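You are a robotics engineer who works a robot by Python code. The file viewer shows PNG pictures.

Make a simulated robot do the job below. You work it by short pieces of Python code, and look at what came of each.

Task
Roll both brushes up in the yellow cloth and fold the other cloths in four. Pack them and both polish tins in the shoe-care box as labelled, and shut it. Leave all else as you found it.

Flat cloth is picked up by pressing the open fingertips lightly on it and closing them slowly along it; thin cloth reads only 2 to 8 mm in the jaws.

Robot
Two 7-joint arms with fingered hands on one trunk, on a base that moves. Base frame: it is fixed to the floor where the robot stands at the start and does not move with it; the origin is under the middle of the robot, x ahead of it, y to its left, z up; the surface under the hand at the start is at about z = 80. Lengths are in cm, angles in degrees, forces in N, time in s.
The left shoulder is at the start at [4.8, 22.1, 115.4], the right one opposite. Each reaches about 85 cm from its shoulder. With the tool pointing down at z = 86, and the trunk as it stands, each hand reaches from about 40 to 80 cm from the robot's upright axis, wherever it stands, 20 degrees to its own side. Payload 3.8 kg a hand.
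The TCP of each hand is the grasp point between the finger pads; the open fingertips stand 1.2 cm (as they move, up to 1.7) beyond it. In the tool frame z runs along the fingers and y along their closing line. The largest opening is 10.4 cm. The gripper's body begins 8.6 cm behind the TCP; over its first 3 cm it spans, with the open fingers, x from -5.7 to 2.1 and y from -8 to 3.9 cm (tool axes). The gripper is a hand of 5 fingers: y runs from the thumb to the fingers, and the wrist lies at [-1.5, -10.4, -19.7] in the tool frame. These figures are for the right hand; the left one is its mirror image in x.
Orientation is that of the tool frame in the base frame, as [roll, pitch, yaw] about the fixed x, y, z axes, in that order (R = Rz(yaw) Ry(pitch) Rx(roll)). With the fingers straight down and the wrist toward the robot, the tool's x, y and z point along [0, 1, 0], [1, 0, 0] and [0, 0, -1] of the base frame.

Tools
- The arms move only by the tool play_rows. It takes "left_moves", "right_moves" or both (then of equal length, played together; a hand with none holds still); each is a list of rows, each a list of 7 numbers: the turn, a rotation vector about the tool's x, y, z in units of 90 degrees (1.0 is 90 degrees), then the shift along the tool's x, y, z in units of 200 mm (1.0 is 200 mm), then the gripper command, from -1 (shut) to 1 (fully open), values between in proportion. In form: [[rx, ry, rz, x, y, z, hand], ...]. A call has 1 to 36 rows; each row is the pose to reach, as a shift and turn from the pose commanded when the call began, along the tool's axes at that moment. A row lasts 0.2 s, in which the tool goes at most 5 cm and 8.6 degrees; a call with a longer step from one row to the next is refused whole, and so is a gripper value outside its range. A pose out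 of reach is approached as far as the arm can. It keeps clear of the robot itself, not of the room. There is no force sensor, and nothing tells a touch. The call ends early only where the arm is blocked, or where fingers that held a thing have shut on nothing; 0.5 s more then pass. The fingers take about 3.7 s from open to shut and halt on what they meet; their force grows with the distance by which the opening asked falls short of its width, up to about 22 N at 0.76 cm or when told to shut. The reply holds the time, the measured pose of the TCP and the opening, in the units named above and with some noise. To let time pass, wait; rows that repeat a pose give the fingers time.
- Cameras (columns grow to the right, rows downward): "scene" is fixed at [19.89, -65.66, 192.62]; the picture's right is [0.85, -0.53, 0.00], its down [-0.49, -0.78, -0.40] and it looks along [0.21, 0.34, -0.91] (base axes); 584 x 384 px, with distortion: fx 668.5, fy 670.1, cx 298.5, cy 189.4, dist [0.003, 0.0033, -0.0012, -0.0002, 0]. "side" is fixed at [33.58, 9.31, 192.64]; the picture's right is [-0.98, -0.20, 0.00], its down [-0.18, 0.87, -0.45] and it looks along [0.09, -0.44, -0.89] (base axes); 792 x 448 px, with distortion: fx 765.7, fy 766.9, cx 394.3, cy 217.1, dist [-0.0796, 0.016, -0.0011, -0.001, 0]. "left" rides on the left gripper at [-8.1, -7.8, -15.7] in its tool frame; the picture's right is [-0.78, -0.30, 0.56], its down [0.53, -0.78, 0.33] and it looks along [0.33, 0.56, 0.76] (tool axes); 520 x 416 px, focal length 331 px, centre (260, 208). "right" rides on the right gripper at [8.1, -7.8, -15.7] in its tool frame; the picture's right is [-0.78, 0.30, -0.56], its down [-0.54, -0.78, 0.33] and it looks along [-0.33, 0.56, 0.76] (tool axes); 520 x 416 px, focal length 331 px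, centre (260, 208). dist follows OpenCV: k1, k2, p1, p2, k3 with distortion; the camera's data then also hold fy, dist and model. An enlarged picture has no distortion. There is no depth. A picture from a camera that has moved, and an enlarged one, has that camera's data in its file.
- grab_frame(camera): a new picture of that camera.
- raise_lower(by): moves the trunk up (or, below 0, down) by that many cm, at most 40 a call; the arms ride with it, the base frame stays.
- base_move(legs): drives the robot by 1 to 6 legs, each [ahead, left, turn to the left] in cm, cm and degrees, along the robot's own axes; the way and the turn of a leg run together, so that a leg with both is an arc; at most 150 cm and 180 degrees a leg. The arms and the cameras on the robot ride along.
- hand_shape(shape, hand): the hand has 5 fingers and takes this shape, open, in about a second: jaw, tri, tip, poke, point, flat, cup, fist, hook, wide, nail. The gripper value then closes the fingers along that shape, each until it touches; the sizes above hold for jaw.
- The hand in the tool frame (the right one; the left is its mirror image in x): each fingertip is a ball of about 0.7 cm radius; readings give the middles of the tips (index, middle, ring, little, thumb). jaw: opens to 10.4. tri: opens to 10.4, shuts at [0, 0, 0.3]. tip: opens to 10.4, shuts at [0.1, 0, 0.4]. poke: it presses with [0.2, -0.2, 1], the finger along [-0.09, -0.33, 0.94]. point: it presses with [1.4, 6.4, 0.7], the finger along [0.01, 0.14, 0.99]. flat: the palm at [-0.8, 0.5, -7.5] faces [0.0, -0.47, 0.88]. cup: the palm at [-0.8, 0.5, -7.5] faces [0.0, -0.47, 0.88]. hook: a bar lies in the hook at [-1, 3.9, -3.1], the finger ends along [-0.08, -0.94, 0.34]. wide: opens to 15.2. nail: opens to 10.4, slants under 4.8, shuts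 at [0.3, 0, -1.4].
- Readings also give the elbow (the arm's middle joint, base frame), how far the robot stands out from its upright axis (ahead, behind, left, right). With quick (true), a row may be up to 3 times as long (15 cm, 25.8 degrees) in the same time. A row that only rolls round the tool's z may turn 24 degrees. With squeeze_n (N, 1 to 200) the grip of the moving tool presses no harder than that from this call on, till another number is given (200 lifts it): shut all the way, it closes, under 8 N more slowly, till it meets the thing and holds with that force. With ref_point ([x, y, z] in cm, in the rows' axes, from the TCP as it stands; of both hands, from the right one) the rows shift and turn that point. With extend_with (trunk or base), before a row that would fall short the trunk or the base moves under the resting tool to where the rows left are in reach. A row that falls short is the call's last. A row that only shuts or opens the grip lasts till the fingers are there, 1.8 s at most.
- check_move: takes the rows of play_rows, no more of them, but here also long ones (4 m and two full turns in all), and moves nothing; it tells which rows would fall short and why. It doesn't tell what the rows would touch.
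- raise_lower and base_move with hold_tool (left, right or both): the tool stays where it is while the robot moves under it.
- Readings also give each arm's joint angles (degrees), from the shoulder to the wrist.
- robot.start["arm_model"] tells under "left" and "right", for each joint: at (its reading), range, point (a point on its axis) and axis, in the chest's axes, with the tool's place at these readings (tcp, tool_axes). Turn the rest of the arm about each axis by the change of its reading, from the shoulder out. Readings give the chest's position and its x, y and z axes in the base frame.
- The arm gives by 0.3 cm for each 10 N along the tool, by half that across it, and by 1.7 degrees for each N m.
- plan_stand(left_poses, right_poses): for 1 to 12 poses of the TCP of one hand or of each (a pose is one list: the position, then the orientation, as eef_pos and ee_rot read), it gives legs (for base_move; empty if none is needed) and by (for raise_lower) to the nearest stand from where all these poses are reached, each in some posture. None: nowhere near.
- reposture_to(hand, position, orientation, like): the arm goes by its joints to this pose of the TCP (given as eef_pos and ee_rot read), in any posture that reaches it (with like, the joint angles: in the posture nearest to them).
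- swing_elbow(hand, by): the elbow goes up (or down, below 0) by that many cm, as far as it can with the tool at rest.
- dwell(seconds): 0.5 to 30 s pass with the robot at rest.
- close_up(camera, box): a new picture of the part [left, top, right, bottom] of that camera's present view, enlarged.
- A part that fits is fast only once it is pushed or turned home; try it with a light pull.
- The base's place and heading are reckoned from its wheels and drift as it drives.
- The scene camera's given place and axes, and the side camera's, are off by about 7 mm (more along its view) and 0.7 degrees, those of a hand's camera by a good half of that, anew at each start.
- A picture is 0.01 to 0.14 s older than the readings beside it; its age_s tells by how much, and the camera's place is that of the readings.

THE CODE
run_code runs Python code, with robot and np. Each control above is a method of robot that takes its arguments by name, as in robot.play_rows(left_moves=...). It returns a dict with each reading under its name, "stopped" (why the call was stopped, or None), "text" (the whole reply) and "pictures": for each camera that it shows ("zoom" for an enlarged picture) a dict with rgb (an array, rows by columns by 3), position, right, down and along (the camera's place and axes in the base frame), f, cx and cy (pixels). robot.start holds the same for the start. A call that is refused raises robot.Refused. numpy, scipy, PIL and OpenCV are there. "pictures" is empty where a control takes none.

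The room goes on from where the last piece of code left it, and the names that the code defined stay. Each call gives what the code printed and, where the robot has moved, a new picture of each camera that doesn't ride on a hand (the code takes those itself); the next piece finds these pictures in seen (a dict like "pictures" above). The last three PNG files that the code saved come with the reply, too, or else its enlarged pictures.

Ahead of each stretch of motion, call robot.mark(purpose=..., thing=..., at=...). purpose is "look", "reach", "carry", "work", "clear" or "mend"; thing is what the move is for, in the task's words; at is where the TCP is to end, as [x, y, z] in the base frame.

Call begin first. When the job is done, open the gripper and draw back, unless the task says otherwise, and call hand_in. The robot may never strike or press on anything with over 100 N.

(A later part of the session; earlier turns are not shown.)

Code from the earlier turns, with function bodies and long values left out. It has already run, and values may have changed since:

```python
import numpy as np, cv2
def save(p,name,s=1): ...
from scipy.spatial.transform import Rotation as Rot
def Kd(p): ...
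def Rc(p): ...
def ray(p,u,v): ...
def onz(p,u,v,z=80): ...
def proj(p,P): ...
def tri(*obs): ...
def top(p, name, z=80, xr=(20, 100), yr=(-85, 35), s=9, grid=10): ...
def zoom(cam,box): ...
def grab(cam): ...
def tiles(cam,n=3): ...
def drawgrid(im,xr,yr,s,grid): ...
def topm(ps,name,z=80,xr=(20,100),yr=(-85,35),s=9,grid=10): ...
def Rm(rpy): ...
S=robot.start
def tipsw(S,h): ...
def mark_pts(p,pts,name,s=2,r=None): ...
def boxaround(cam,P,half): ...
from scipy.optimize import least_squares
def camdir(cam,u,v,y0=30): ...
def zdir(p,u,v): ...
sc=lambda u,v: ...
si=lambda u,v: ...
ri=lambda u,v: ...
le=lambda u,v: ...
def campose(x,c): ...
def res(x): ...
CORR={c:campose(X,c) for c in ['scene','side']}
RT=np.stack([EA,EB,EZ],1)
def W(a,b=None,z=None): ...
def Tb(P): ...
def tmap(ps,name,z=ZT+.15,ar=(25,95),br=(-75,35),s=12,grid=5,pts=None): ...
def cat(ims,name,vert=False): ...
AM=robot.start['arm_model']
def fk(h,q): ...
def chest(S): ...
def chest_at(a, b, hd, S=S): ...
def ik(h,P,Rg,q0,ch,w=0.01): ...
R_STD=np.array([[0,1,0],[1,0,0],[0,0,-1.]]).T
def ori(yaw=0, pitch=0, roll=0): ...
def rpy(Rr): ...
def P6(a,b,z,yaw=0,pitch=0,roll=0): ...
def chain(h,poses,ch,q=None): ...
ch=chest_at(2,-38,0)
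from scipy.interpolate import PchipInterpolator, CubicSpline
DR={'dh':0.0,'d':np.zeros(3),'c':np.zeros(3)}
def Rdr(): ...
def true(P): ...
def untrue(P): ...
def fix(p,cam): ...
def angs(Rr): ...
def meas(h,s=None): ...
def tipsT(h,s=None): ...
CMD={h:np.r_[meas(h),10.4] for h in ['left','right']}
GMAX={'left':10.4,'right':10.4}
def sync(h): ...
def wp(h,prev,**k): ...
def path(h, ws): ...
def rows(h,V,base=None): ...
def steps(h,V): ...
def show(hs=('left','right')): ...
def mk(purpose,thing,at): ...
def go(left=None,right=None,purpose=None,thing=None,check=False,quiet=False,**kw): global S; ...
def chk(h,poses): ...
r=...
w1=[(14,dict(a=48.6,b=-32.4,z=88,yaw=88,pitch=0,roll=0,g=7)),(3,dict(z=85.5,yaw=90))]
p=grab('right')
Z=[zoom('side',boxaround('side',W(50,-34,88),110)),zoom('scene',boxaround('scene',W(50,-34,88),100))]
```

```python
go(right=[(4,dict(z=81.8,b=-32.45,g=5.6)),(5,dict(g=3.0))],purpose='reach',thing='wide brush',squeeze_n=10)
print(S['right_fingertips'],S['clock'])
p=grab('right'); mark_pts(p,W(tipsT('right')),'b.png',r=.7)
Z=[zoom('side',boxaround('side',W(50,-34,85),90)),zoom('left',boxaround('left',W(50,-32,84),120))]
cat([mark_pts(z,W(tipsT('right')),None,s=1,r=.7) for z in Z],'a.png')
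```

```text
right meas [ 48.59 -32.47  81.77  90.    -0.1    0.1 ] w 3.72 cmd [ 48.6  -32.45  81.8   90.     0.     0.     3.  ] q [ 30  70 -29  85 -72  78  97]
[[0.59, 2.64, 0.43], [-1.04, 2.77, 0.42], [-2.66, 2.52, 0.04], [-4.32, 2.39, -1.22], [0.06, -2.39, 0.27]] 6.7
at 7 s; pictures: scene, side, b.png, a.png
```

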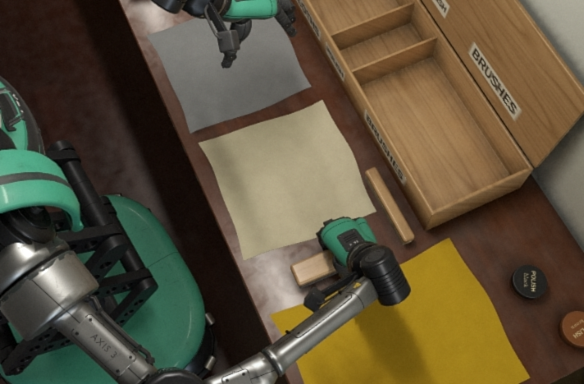

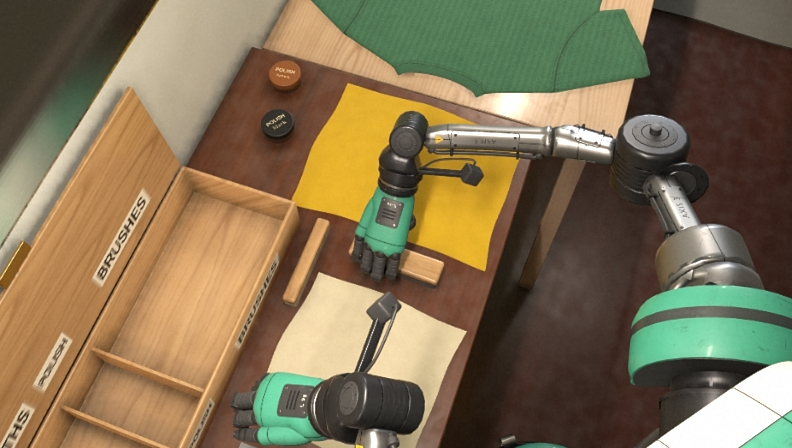

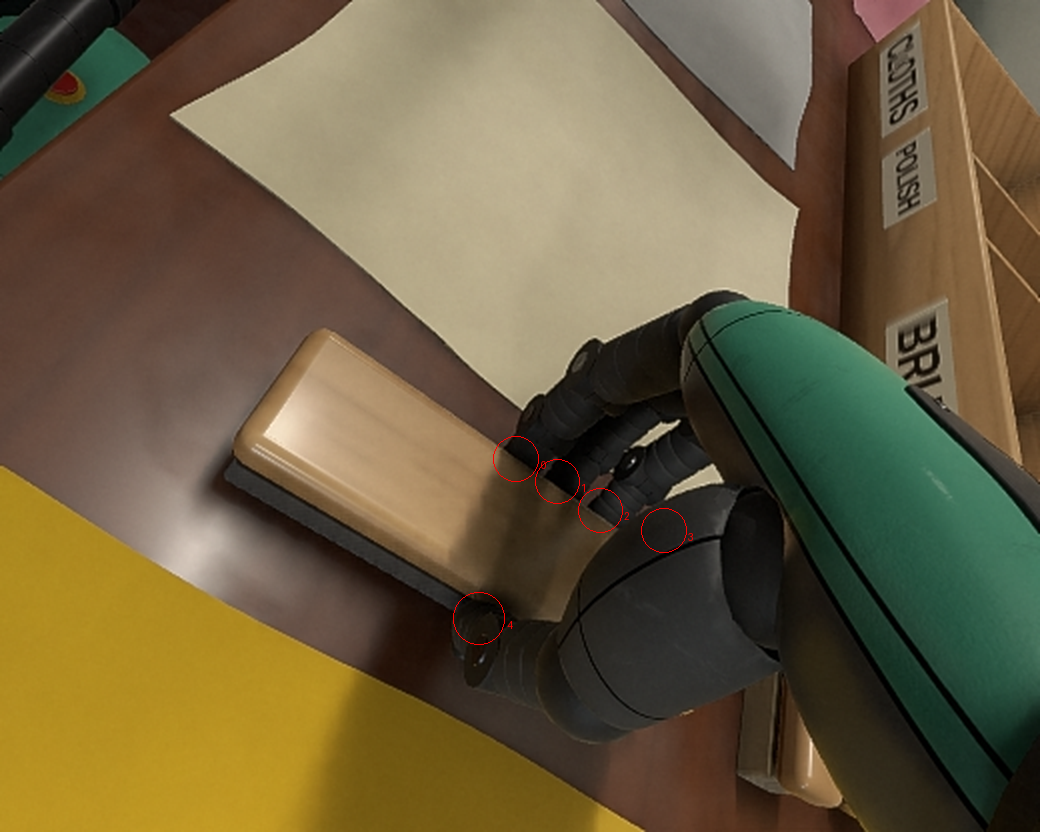

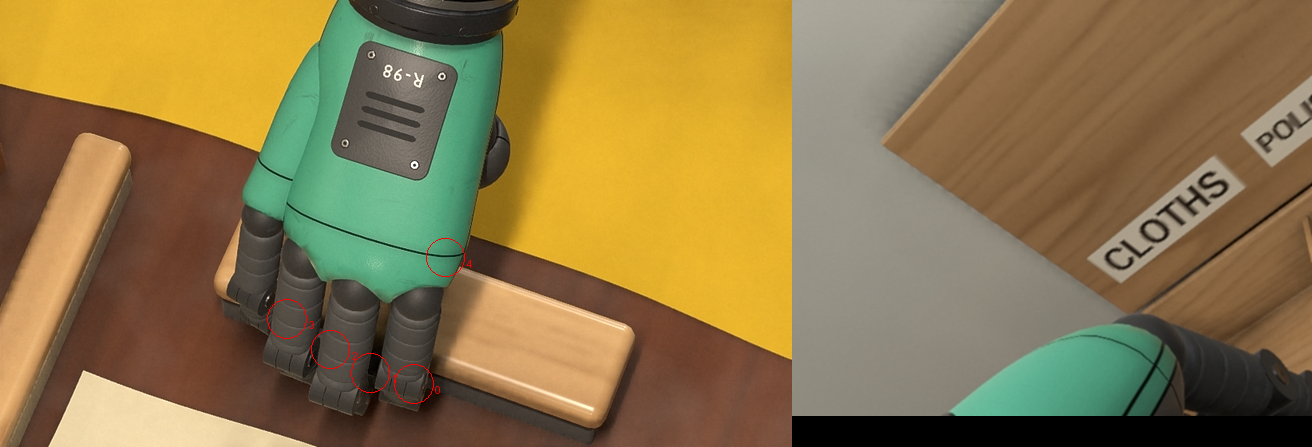

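```python
w=[(3,dict(z=85.2,b=-33.5,yaw=88)),(14,dict(a=48.4,b=-49.6,z=84.5,yaw=3)),(4,dict(b=-50.1,z=82.1,yaw=0))]
print(steps('right',path('right',w)))
go(right=w,purpose='carry',thing='wide brush')
print(S['right_fingertips'],S['clock'])
p=grab('right'); mark_pts(p,W(tipsT('right')),'b.png',r=.7)
Z=[zoom('side',boxaround('side',W(48,-50,86),90))]
cat([mark_pts(z,W(tipsT('right')),None,s=1,r=.7) for z in Z],'a.png')
```

```text
(np.float64(1.62), np.float64(8.51))
right meas [ 48.43 -50.1   82.1    0.1   -0.1    0.2 ] w 3.54 cmd [ 48.4 -50.1  82.1   0.    0.    0.    3. ] q [ -5 116 -37  98 -26   5 142]
[[0.59, 2.64, 0.43], [-1.04, 2.77, 0.42], [-2.66, 2.52, 0.04], [-4.32, 2.39, -1.22], [-0.09, -2.39, 0.32]] 11.4
at 11 s; pictures: scene, side, b.png, a.png
```

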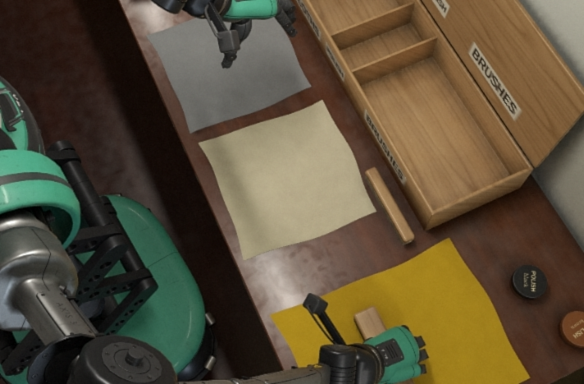

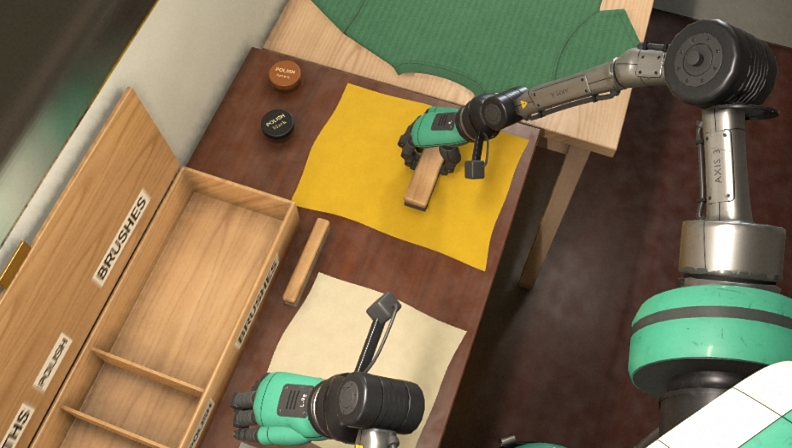

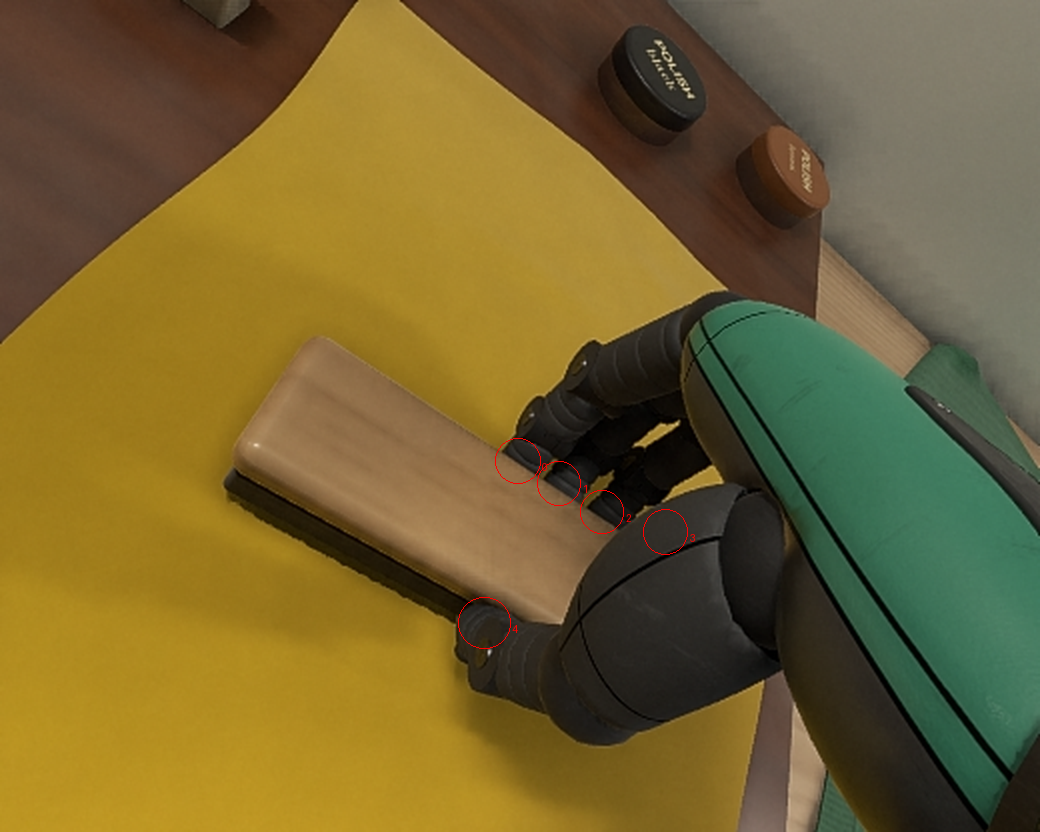

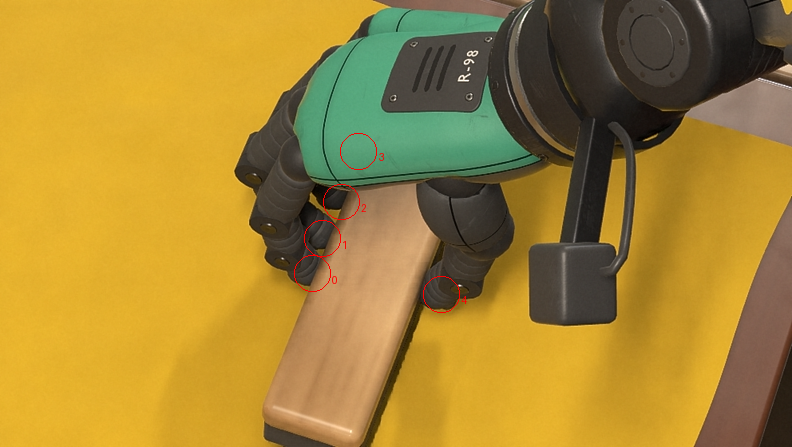

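```python
def tool_of(h,P):
    m=meas(h); return ori(*m[3:6]).T@(P-W(m[:3]))
def on_toolx(h,p,u,v,x):
    o,r=ray(p,u,v); o2=tool_of(h,o); r2=tool_of(h,o+r)-o2
    return (o2+r2*(x-o2[0])/r2[0]).round(2)
print('mid PIP out',on_toolx('right',Z[0],236,172,-0.6),'idx PIP out',on_toolx('right',Z[0],251,222,1.2),'idx DIP',on_toolx('right',Z[0],266,255,1.2),'MCP',on_toolx('right',Z[0],283,150,1.2), 'thumb',on_toolx('right',Z[0],514,235,0.5))
print(tool_of('right',tri((Z[0],268,229),(p,579/2,368/2))[0]),tri((Z[0],268,229),(p,579/2,368/2))[1])
print(tool_of('right',tri((Z[0],283,262),(p,528/2,420/2))[0]))
cat([tmap([Z[0]],None,z=82.4,ar=(40,60),br=(-60,-38),s=25),tmap(p,None,z=82.4,ar=(40,60),br=(-60,-38),s=25)],'a.png')
```

```text
mid PIP out [-0.6   6.16 -3.31] idx PIP out [ 1.2   4.94 -3.09] idx DIP [ 1.2   4.32 -1.  ] MCP [ 1.2   3.73 -8.72] thumb [ 0.5  -5.01 -6.36]
[ 1.23616402  4.25608588 -2.89313524] [0.06, 0.06]
[ 0.90820537  3.72606828 -0.19333442]
at 11 s; pictures: a.png
```

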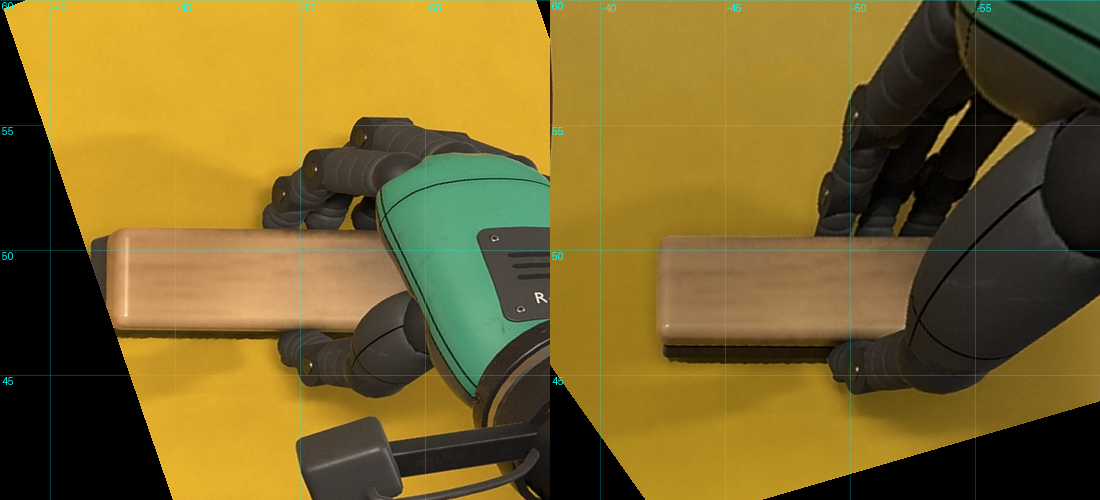

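```python
go(right=[(3,dict(g=5.4,z=82.0)),(3,dict(z=86.5,g=6)),(3,dict(a=51,b=-45,z=89.5,g=7))],purpose='clear',thing='wide brush',quiet=True)
mk('reach','thin brush',[61.6,-27.4,81.9])
S=robot.hand_shape(shape='tip',hand='right'); CMD['right'][6]=10.4
print(S['right_fingertips'])
w=[(9,dict(a=59.5,b=-28.2,z=91,pitch=14,g=5.2)),(4,dict(a=60.6,b=-27.4,z=88,pitch=16,g=3.5))]
go(right=w,check=True)
go(right=w)
print(S['right_fingertips'],S['clock'])
p=grab('right'); mark_pts(p,np.vstack([W(tipsT('right')),W(np.array([[63.1,-19.9,82.2],[60.9,-19.9,82.2],[63.1,-34.9,82.2],[60.9,-34.9,82.2],[66,-22,87.8],[66,-22,79.8]]))]),'b.png',r=.3)
Z=[zoom('side',boxaround('side',W(60,-27,90),90)),zoom('scene',boxaround('scene',W(60,-27,90),70))]
cat([mark_pts(z,W(tipsT('right')),None,s=1,r=.7) for z in Z],'a.png')
```

```text
[[-0.04, 5.81, 0.28], [-0.87, -0.41, -4.56], [-2.54, -0.84, -5.17], [-3.63, -0.89, -5.51], [0.0, -5.91, 0.17]]
13 {'right': (np.float64(2.72), np.float64(1.92))} every row is in reach
right fingertips at the last pose, as now bent (base frame): [[62.3, -35.5, 89.3], [54.9, -35.4, 92.3], [54.2, -37.0, 92.7], [53.8, -38.0, 93.1], [51.0, -34.1, 86.2]]
right meas [ 60.54 -27.43  87.93  -0.16  16.     0.21] w 3.33 cmd [ 60.6 -27.4  88.    0.   16.    0.    3.5] q [-35 131   7 112  13 -30 124]
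[[0.0, 2.05, 0.37], [-0.96, -0.4, -4.85], [-2.6, -0.64, -5.5], [-3.69, -0.8, -6.2], [-0.06, -2.47, 0.35]] 18.8
at 19 s; pictures: scene, side, b.png, a.png
```

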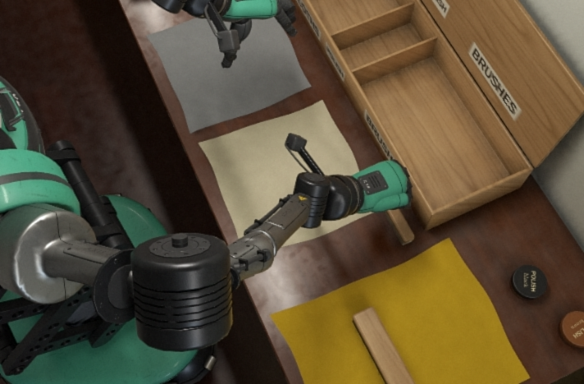

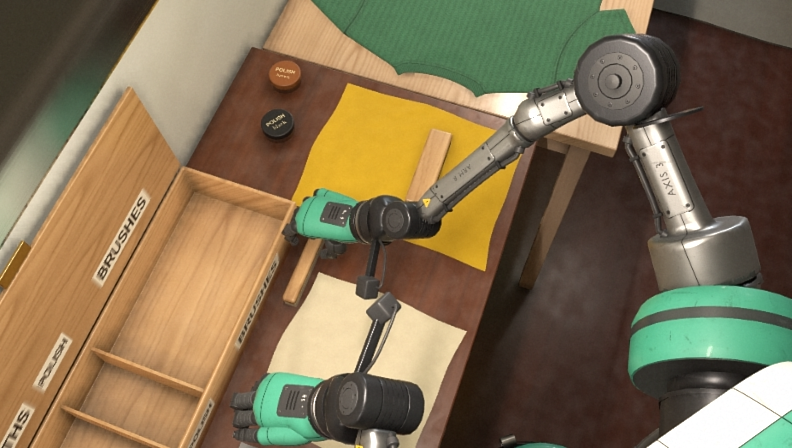

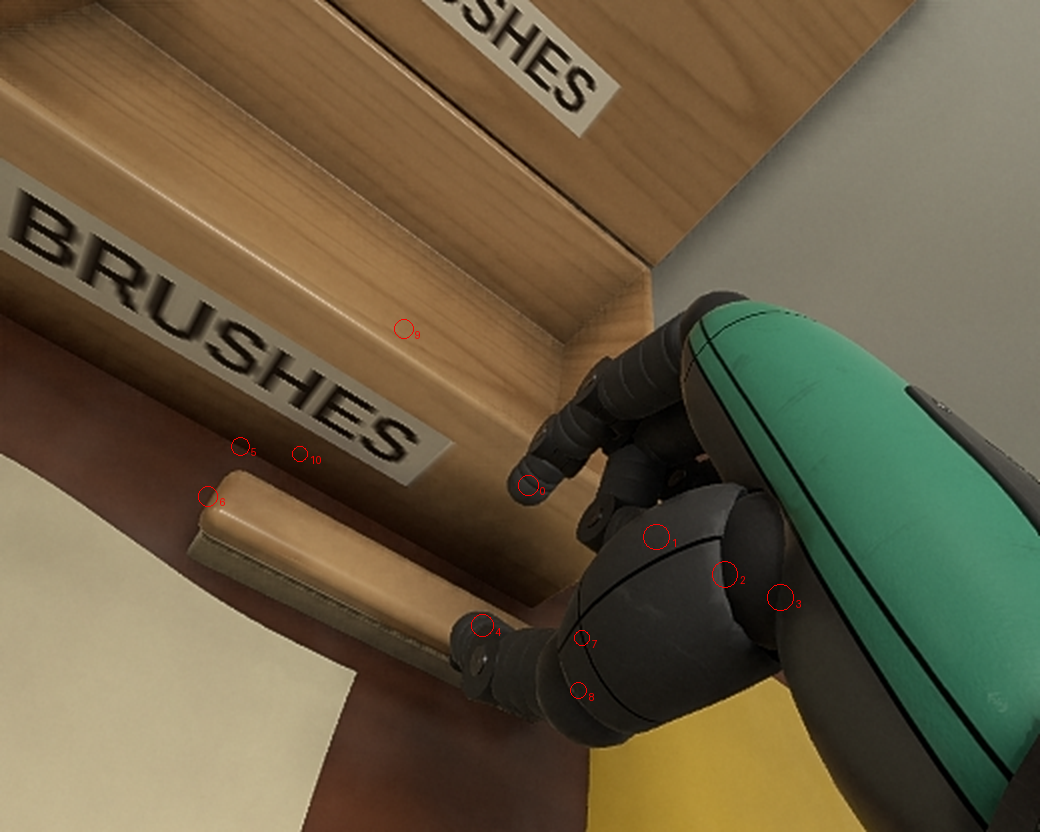

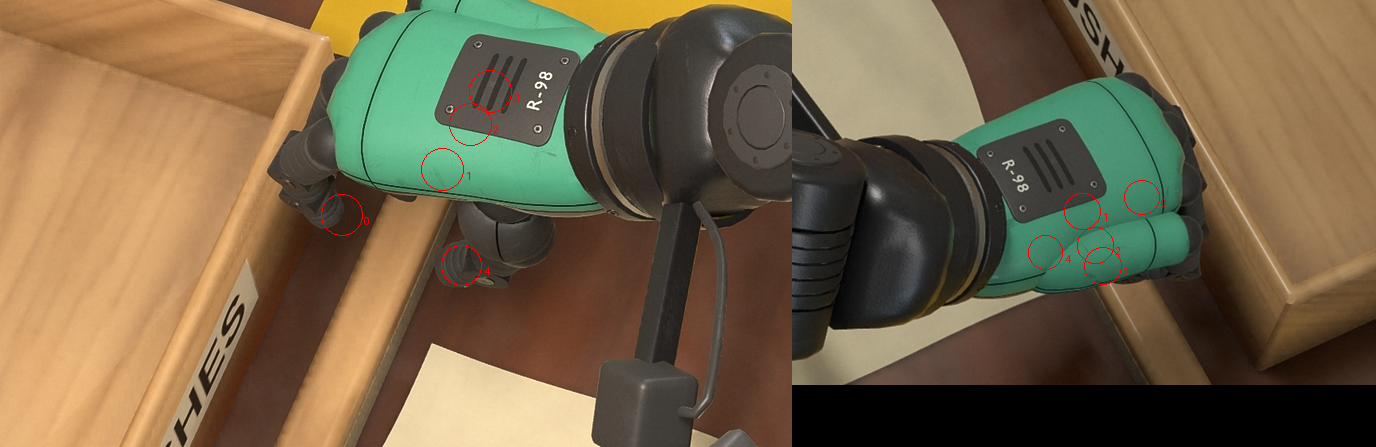

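```python
def offs(p,obs):
    # true camera position minus told one (table axes), from known points
    A=np.zeros((3,3)); b=np.zeros(3); L=[]
    for (u,v),P in obs:
        o,r=ray(p,u,v); M=np.eye(3)-np.outer(r,r); A+=M; b+=M@(W(P)-o); L.append((o,r,W(P)))
    d=np.linalg.solve(A,b)
    return Tb(d).round(2),[round(float(np.linalg.norm(np.cross(P-o-d,r))),2) for o,r,P in L]
h2=lambda u,v:(u/2-.25,v/2-.25)
print(offs(p,[(h2(357,673),(59.86,-26.94,79.95)),(h2(531,608),(66,-34.08,79.8)),(h2(407,487),(65.8,-25.52,82.75)),(h2(580,137),(86.17,-25.88,91.09)),(h2(648,268),(85.9,-34.08,87.7))]))
print('idx PIP',on_toolx('right',Z[0],268,172,0.6),'mid PIP',on_toolx('right',Z[0],290,135,-0.6))
cat([tmap(p,None,z=82.2,ar=(55,70),br=(-40,-15),s=25),tmap(p,None,z=79.85,ar=(55,70),br=(-40,-15),s=25)],'a.png')
```

```text
(array([0.56, 0.09, 0.56]), [0.25, 0.1, 0.19, 0.35, 0.3])
idx PIP [ 0.6   4.9  -2.11] mid PIP [-0.6   4.73 -3.01]
at 19 s; pictures: a.png
```

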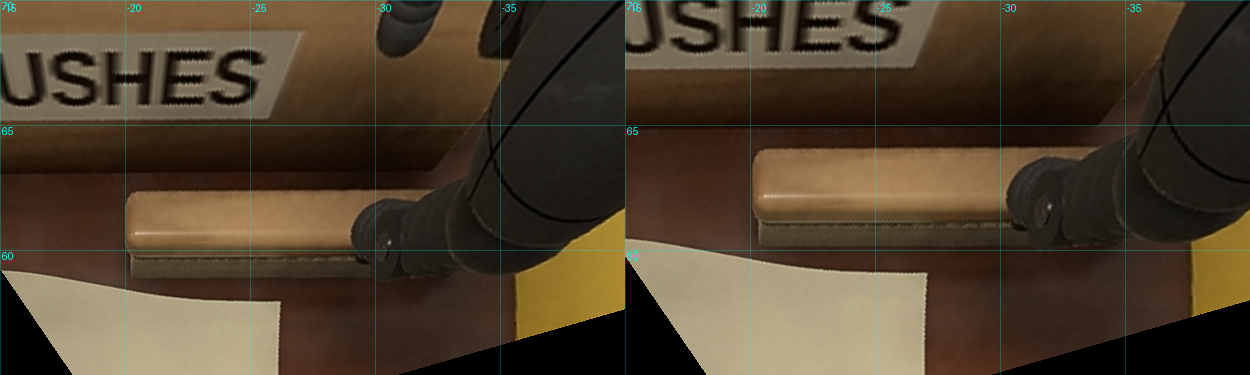

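```python
go(right=[(4,dict(a=61.2,z=83.6,pitch=13,g=3.8)),(3,dict(a=61.25,z=81.55,pitch=11)),(6,dict(a=61.5,g=1.0))],purpose='reach',thing='thin brush',squeeze_n=10)
print(S['right_fingertips'],S['clock'])
p=grab('right'); mark_pts(p,W(tipsT('right')),'b.png',r=.7)
Z=[zoom('side',boxaround('side',W(60,-27,85),80)),zoom('scene',boxaround('scene',W(60,-27,85),70))]
cat([mark_pts(z,W(tipsT('right')),None,s=1,r=.7) for z in Z],'a.png')
```

```text
right meas [ 61.47 -27.44  81.56  -0.2   11.2    0.  ] w 2.07 cmd [ 61.5  -27.4   81.55   0.    11.     0.     1.  ] q [-50 133  14 102  14 -27 124]
[[0.01, 1.58, 0.28], [-0.89, -0.43, -5.64], [-2.54, -0.64, -6.46], [-3.55, -0.75, -6.87], [0.05, -1.59, 0.23]] 23.0
at 23 s; pictures: scene, side, b.png, a.png
```

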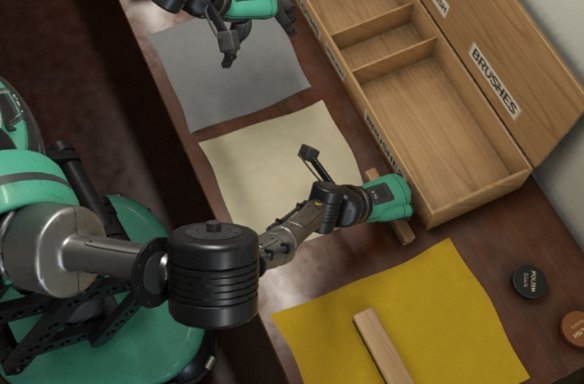

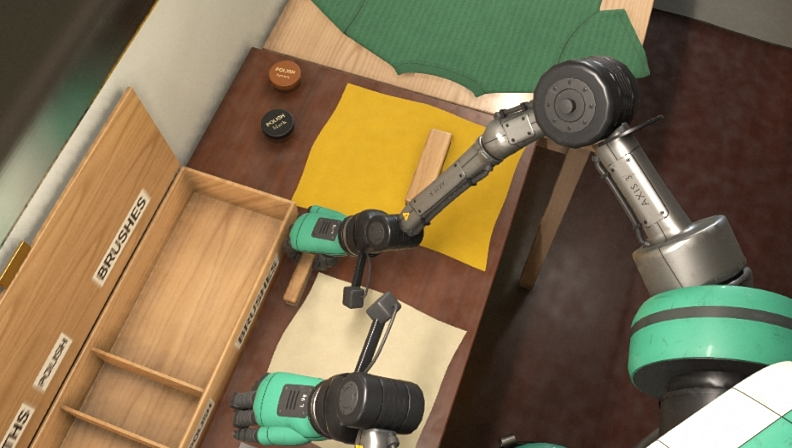

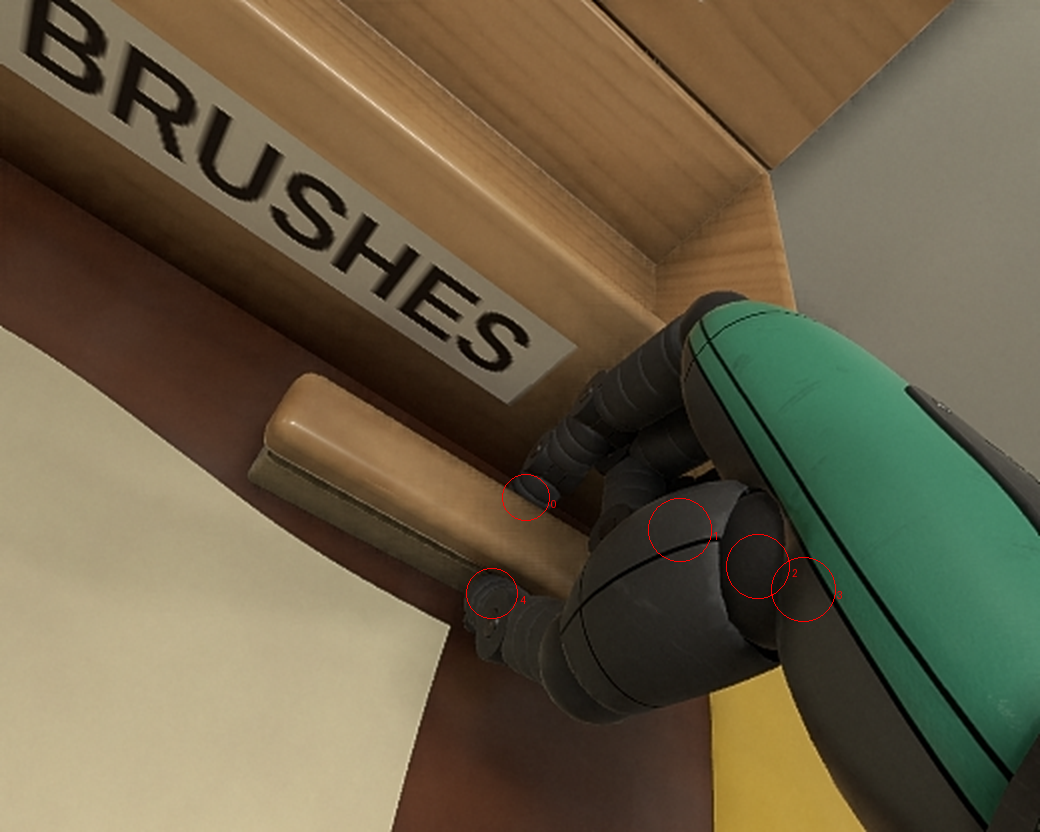

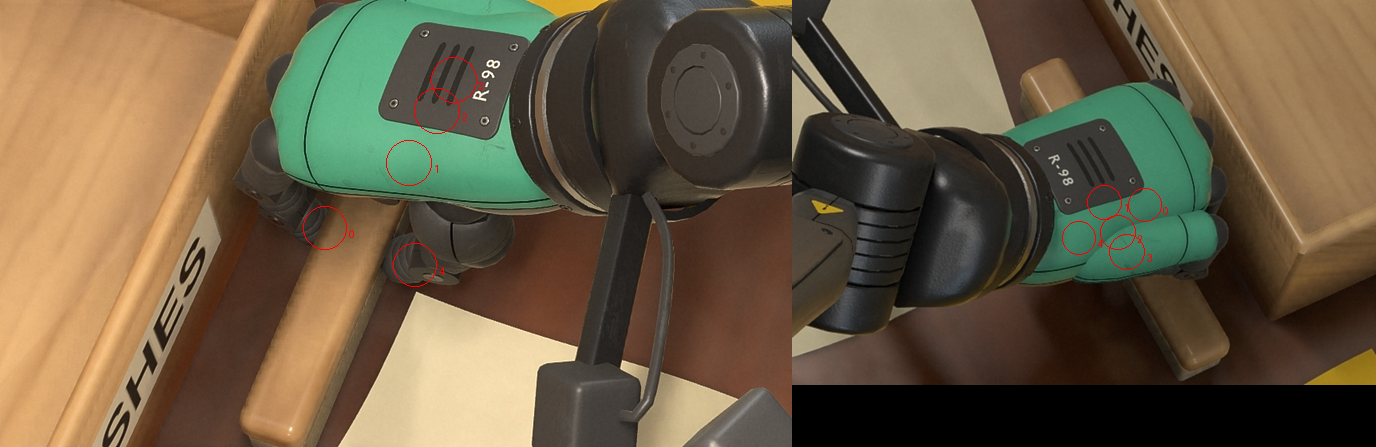

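```python
w=[(3,dict(a=61.0,z=85.3,b=-28)),(8,dict(a=55.0,b=-48.5,z=86)),(3,dict(a=54.1,b=-50.0,z=83.8)),(3,dict(z=81.85))]
print(steps('right',path('right',w)))
go(right=w,purpose='carry',thing='thin brush')
print(S['right_fingertips'],S['clock'])
p=grab('right'); mark_pts(p,W(tipsT('right')),'b.png',r=.7)
Z=[zoom('side',boxaround('side',W(52,-50,84),90))]
cat([mark_pts(z,W(tipsT('right')),None,s=1,r=.7) for z in Z],'a.png')
cat([tmap([Z[0]],None,z=82.4,ar=(40,60),br=(-60,-38),s=25),tmap(p,None,z=82.4,ar=(40,60),br=(-60,-38),s=25)],'c.png')
```

```text
(np.float64(3.66), np.float64(0.0))
right meas [ 54.08 -50.06  81.81  -0.06  10.9   -0.2 ] w 2.07 cmd [ 54.1  -50.    81.85   0.    11.     0.     1.  ] q [ -7 105 -28  93   3  -1 105]
[[0.01, 1.58, 0.28], [-0.95, -0.26, -5.78], [-2.42, -0.41, -6.66], [-3.7, -0.49, -7.05], [0.05, -1.59, 0.23]] 26.9
at 27 s; pictures: scene, side, b.png, a.png, c.png
```

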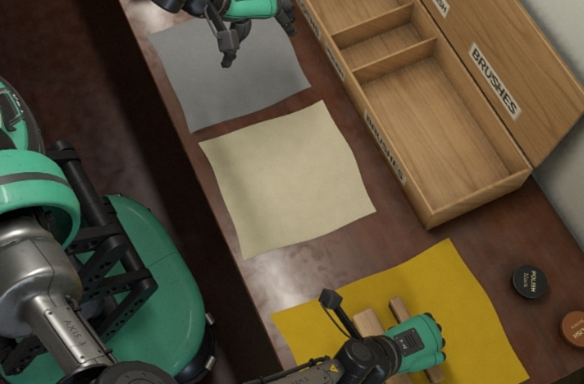

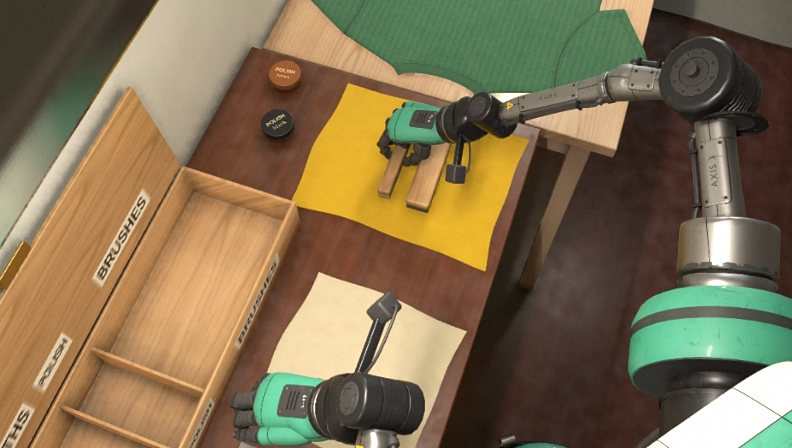

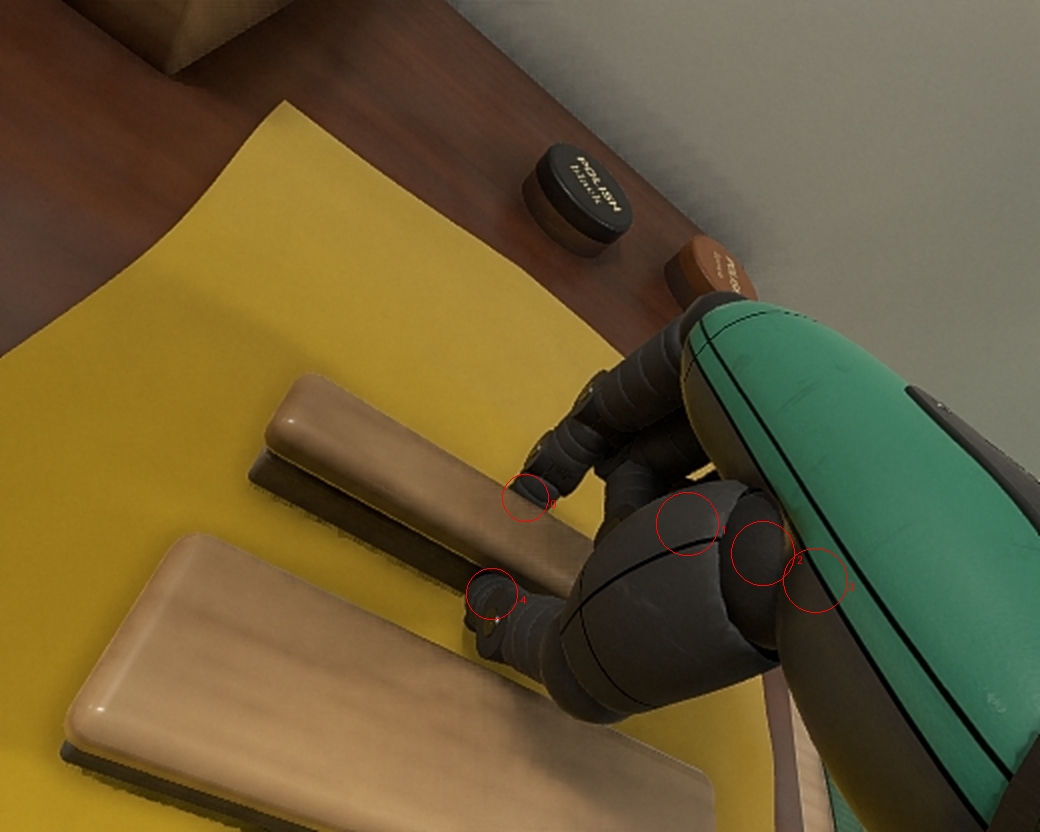

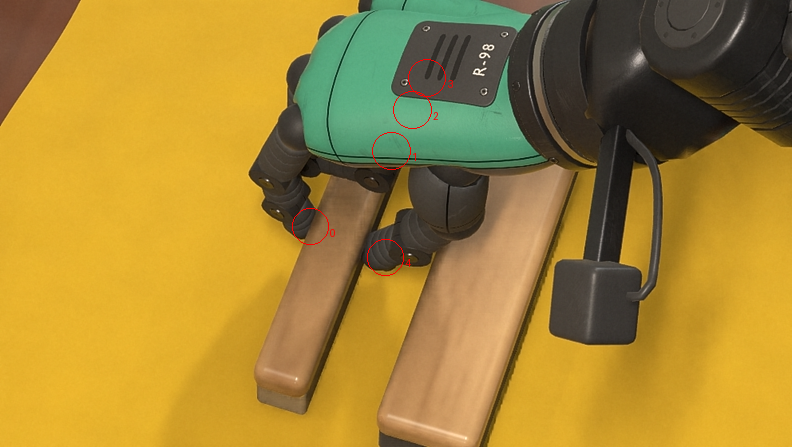

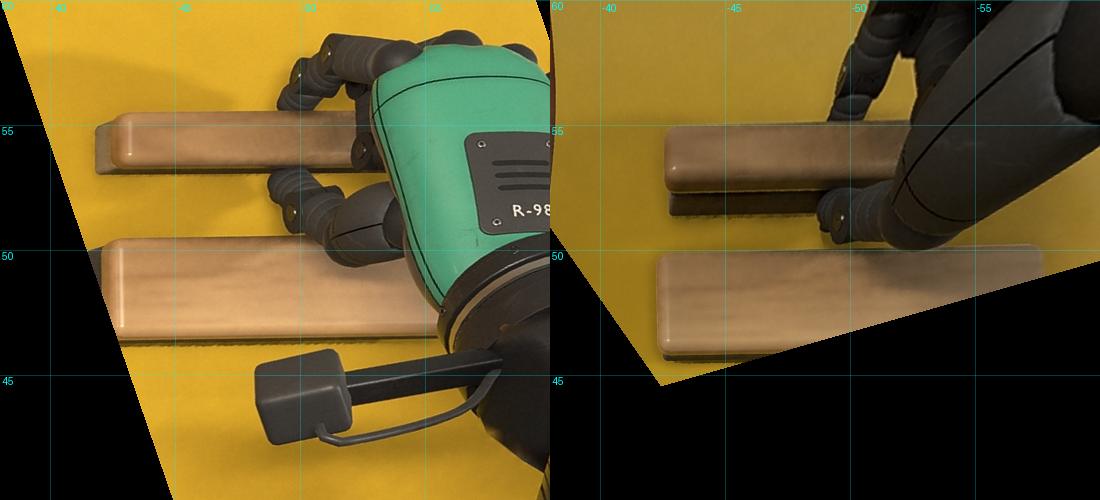

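```python
go(right=[(2,dict(g=2.9,z=81.8)),(3,dict(z=84.8,a=54.0,g=3.6,pitch=8)),(10,dict(a=50.8,z=84.8,pitch=0,g=10.4)),(3,dict(a=50.7,z=81.9))],purpose='reach',thing='both brushes')
p=grab('right'); mark_pts(p,W(tipsT('right')),'b.png',r=.7)
print(S['right_fingertips'])
Z=[zoom('side',boxaround('side',W(52,-50,84),90))]
cat([mark_pts(z,W(tipsT('right')),None,s=1,r=.7) for z in Z],'a.png')
```

```text
right meas [ 50.69 -50.02  81.88  -0.     0.1   -0.  ] w 10.35 cmd [ 50.7 -50.   81.9   0.    0.    0.   10.4] q [-17 119 -28  94  10   5 111]
[[0.02, 5.79, 0.21], [-0.86, -0.35, -4.88], [-2.48, -0.72, -5.54], [-3.58, -0.85, -6.19], [0.06, -5.96, 0.21]]
at 32 s; pictures: scene, side, b.png, a.png
```

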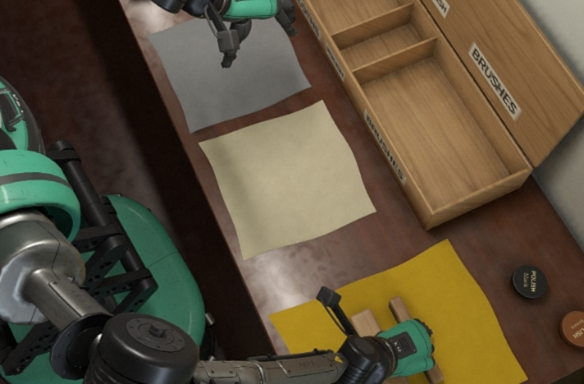

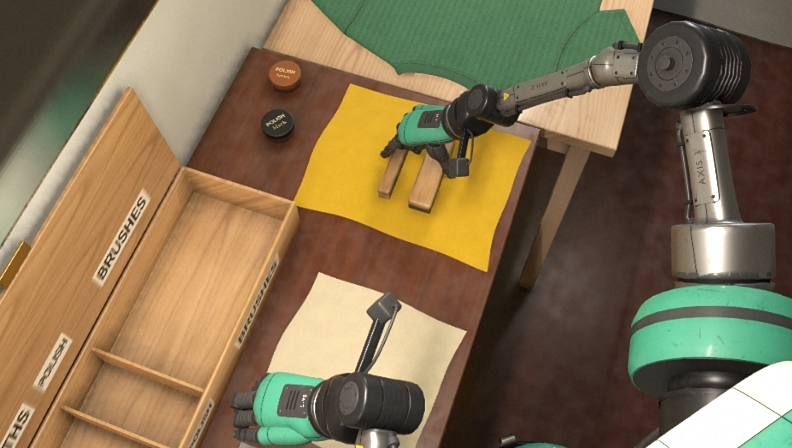

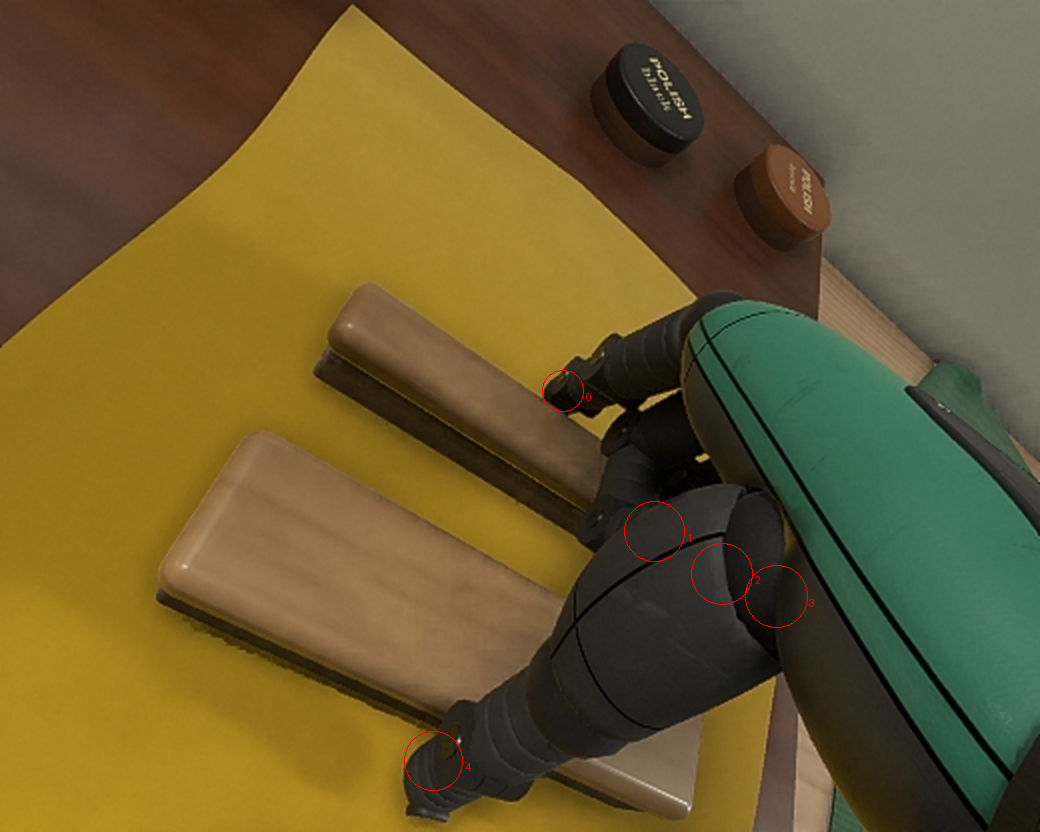

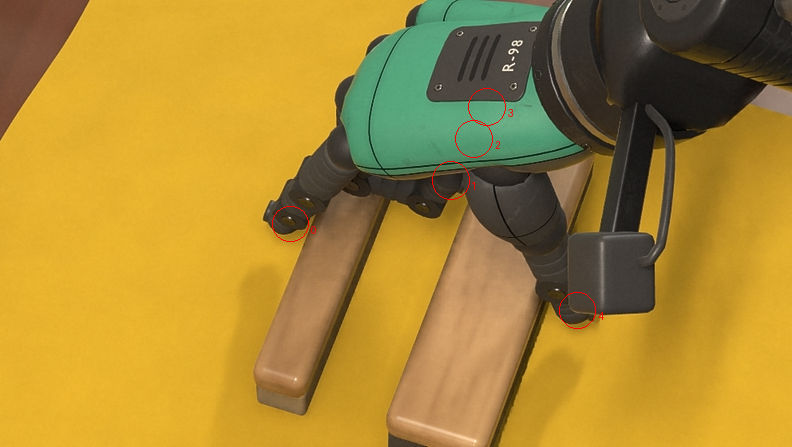

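```python
go(right=[(2,dict(g=9.6,a=50.6,z=81.7)),(8,dict(g=6.0,a=48.9))],purpose='work',thing='both brushes',squeeze_n=8)
p=grab('right'); mark_pts(p,W(tipsT('right')),'b.png',r=.7)
print(S['right_fingertips'])
Z=[zoom('side',boxaround('side',W(52,-48,82),130))]
cat([mark_pts(z,W(tipsT('right')),None,s=1,r=.7) for z in Z],'a.png')
tmap(zoom('side',[270,50,560,290]),'c.png',ar=(30,75),br=(-70,-30),s=16)
```

```text
right meas [ 48.92 -50.01  81.7   -0.1    0.2    0.  ] w 9.42 cmd [ 48.9 -50.   81.7   0.    0.    0.    6. ] q [-11 118 -34  98  10   4 109]
[[0.05, 3.63, 0.68], [-0.94, -0.18, -5.81], [-2.52, -0.49, -6.68], [-3.65, -0.67, -7.11], [0.05, -4.34, 0.54]]
at 35 s; pictures: scene, side, b.png, a.png, c.png
```

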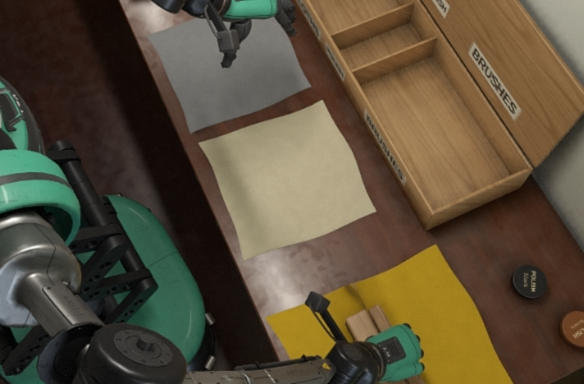

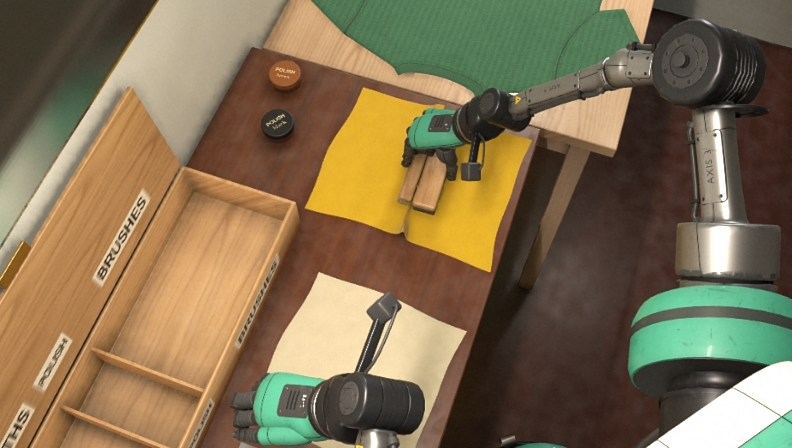

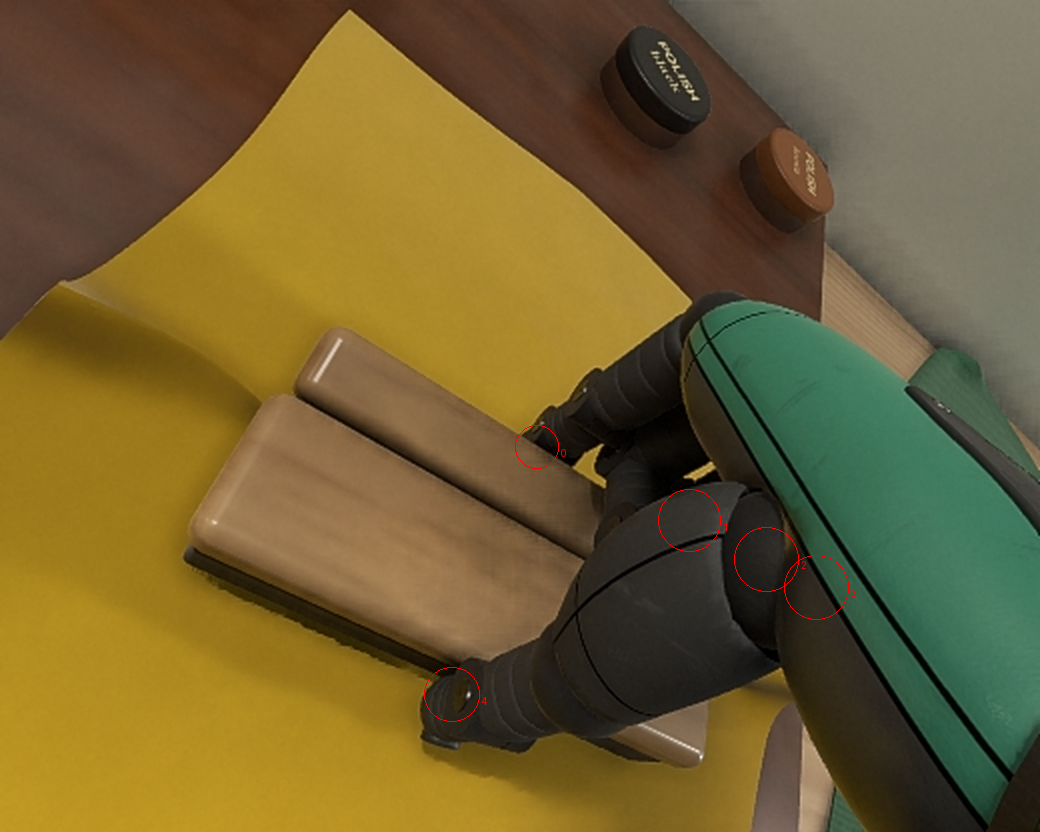

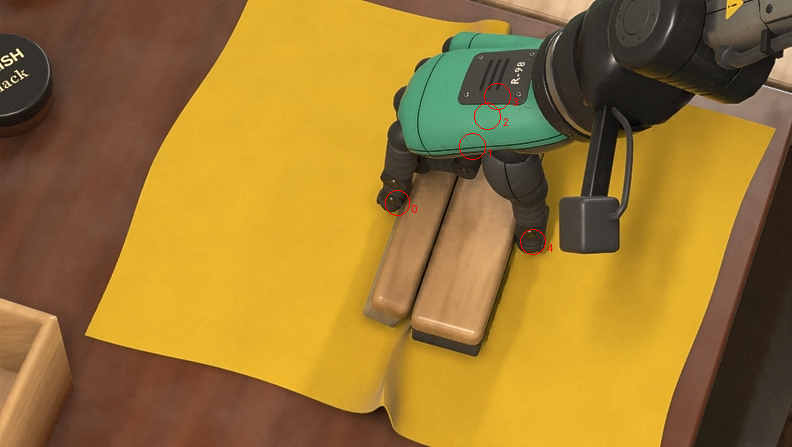

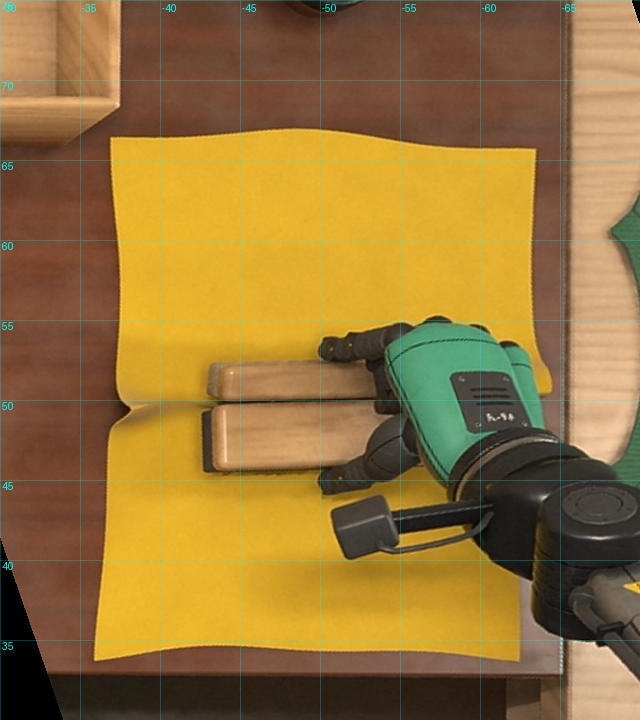

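```python
ch=chest_at(0,-40,0)
ql=chain('left',[(36.4,-38.3,88,-40),(36.4,-38.3,81,-40),(43,-38.3,89,-40),(52,-38.3,85,-35,-15),(64,-39,81,-20),(64,-39,81,0),(54,-39,90,-20),(43,-39,83,-20,20)],ch)
qr=chain('right',[(36.4,-60,88,40),(36.4,-60,81,40),(43,-60,89,40),(52,-60,85,35,-15),(64,-60,81,20),(64,-60,81,0),(54,-60,90,20),(43,-60,83,20,20)],ch,q=np.array([40,50,-70,120,60,-40,30.]))
go(right=[(4,dict(g=8.0)),(4,dict(z=87.5,g=9.5)),(2,dict(z=90,a=48,b=-48,g=10.4))],purpose='clear',thing='both brushes')
S=robot.hand_shape(shape='jaw',hand='right')
Zs=zoom('side',[270,50,560,290]); tmap(Zs,'c.png',ar=(30,75),br=(-70,-30),s=16)
save(zoom('side',[370,170,460,260]),'a.png')
print(S['robot x, y, heading'])
```

```text
l (36.4, -38.3, 88, -40) [ 85.  50. -95. 137.  44. -63.  57.] 0.03 [ 26.   2. 111.]
l (36.4, -38.3, 81, -40) [  77.   48. -100.  132.   31.  -58.   59.] 0.01 [ 25.   2. 107.]
l (43, -38.3, 89, -40) [ 87.  47. -92. 125.  53. -59.  47.] 0.02 [ 27.   1. 111.]
l (52, -38.3, 85, -35, -15) [ 87.  30. -90.  92.  69. -65.  31.] 0.03 [ 31.  -6. 110.]
l (64, -39, 81, -20) [ 82.  21. -91.  70.  53. -49.  42.] 0.01 [ 32. -11. 107.]
l (64, -39, 81, 0) [ 81.  16. -91.  70.  43. -61.  67.] 0.02 [ 33. -13. 107.]
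l (54, -39, 90, -20) [ 88.  34. -88. 104.  51. -66.  57.] 0.01 [ 31.  -4. 111.]
l (43, -39, 83, -20, 20) [ 68.  45. -97. 130.  -2. -68.  84.] 0.04 [ 25.   0. 104.]
r (36.4, -60, 88, 40) [ 50.  90. -60. 142.  65. -44.  18.] 0.02 [  8. -92. 114.]
r (36.4, -60, 81, 40) [ 43.  85. -66. 136.  51. -37.  22.] 0.01 [  9. -91. 112.]
r (43, -60, 89, 40) [ 55.  78. -58. 129.  71. -51.  11.] 0.02 [ 12. -90. 111.]
r (52, -60, 85, 35, -15) [ 66.  52. -65.  99.  69. -71.   7.] 0.02 [ 23. -84. 106.]
r (64, -60, 81, 20) [ 64.  41. -64.  78.  57. -51.  15.] 0.01 [ 25. -80. 103.]
r (64, -60, 81, 0) [ 63.  39. -63.  82.  39. -60.  43.] 0.02 [ 26. -79. 103.]
r (54, -60, 90, 20) [ 63.  59. -58. 111.  57. -63.  29.] 0.01 [ 20. -86. 107.]
r (43, -60, 83, 20, 20) [ 37.  82. -65. 135.  -1. -35.  76.] 0.09 [  9. -91. 110.]
right meas [ 47.98 -47.93  89.96  -0.1    0.2    0.  ] w 9.81 cmd [ 48.  -48.   90.    0.    0.    0.   10.4] q [  0 132 -41 108   9   7 118]
[-0.12, 0.29, 0.2]
at 58 s; pictures: scene, side, c.png, a.png
```

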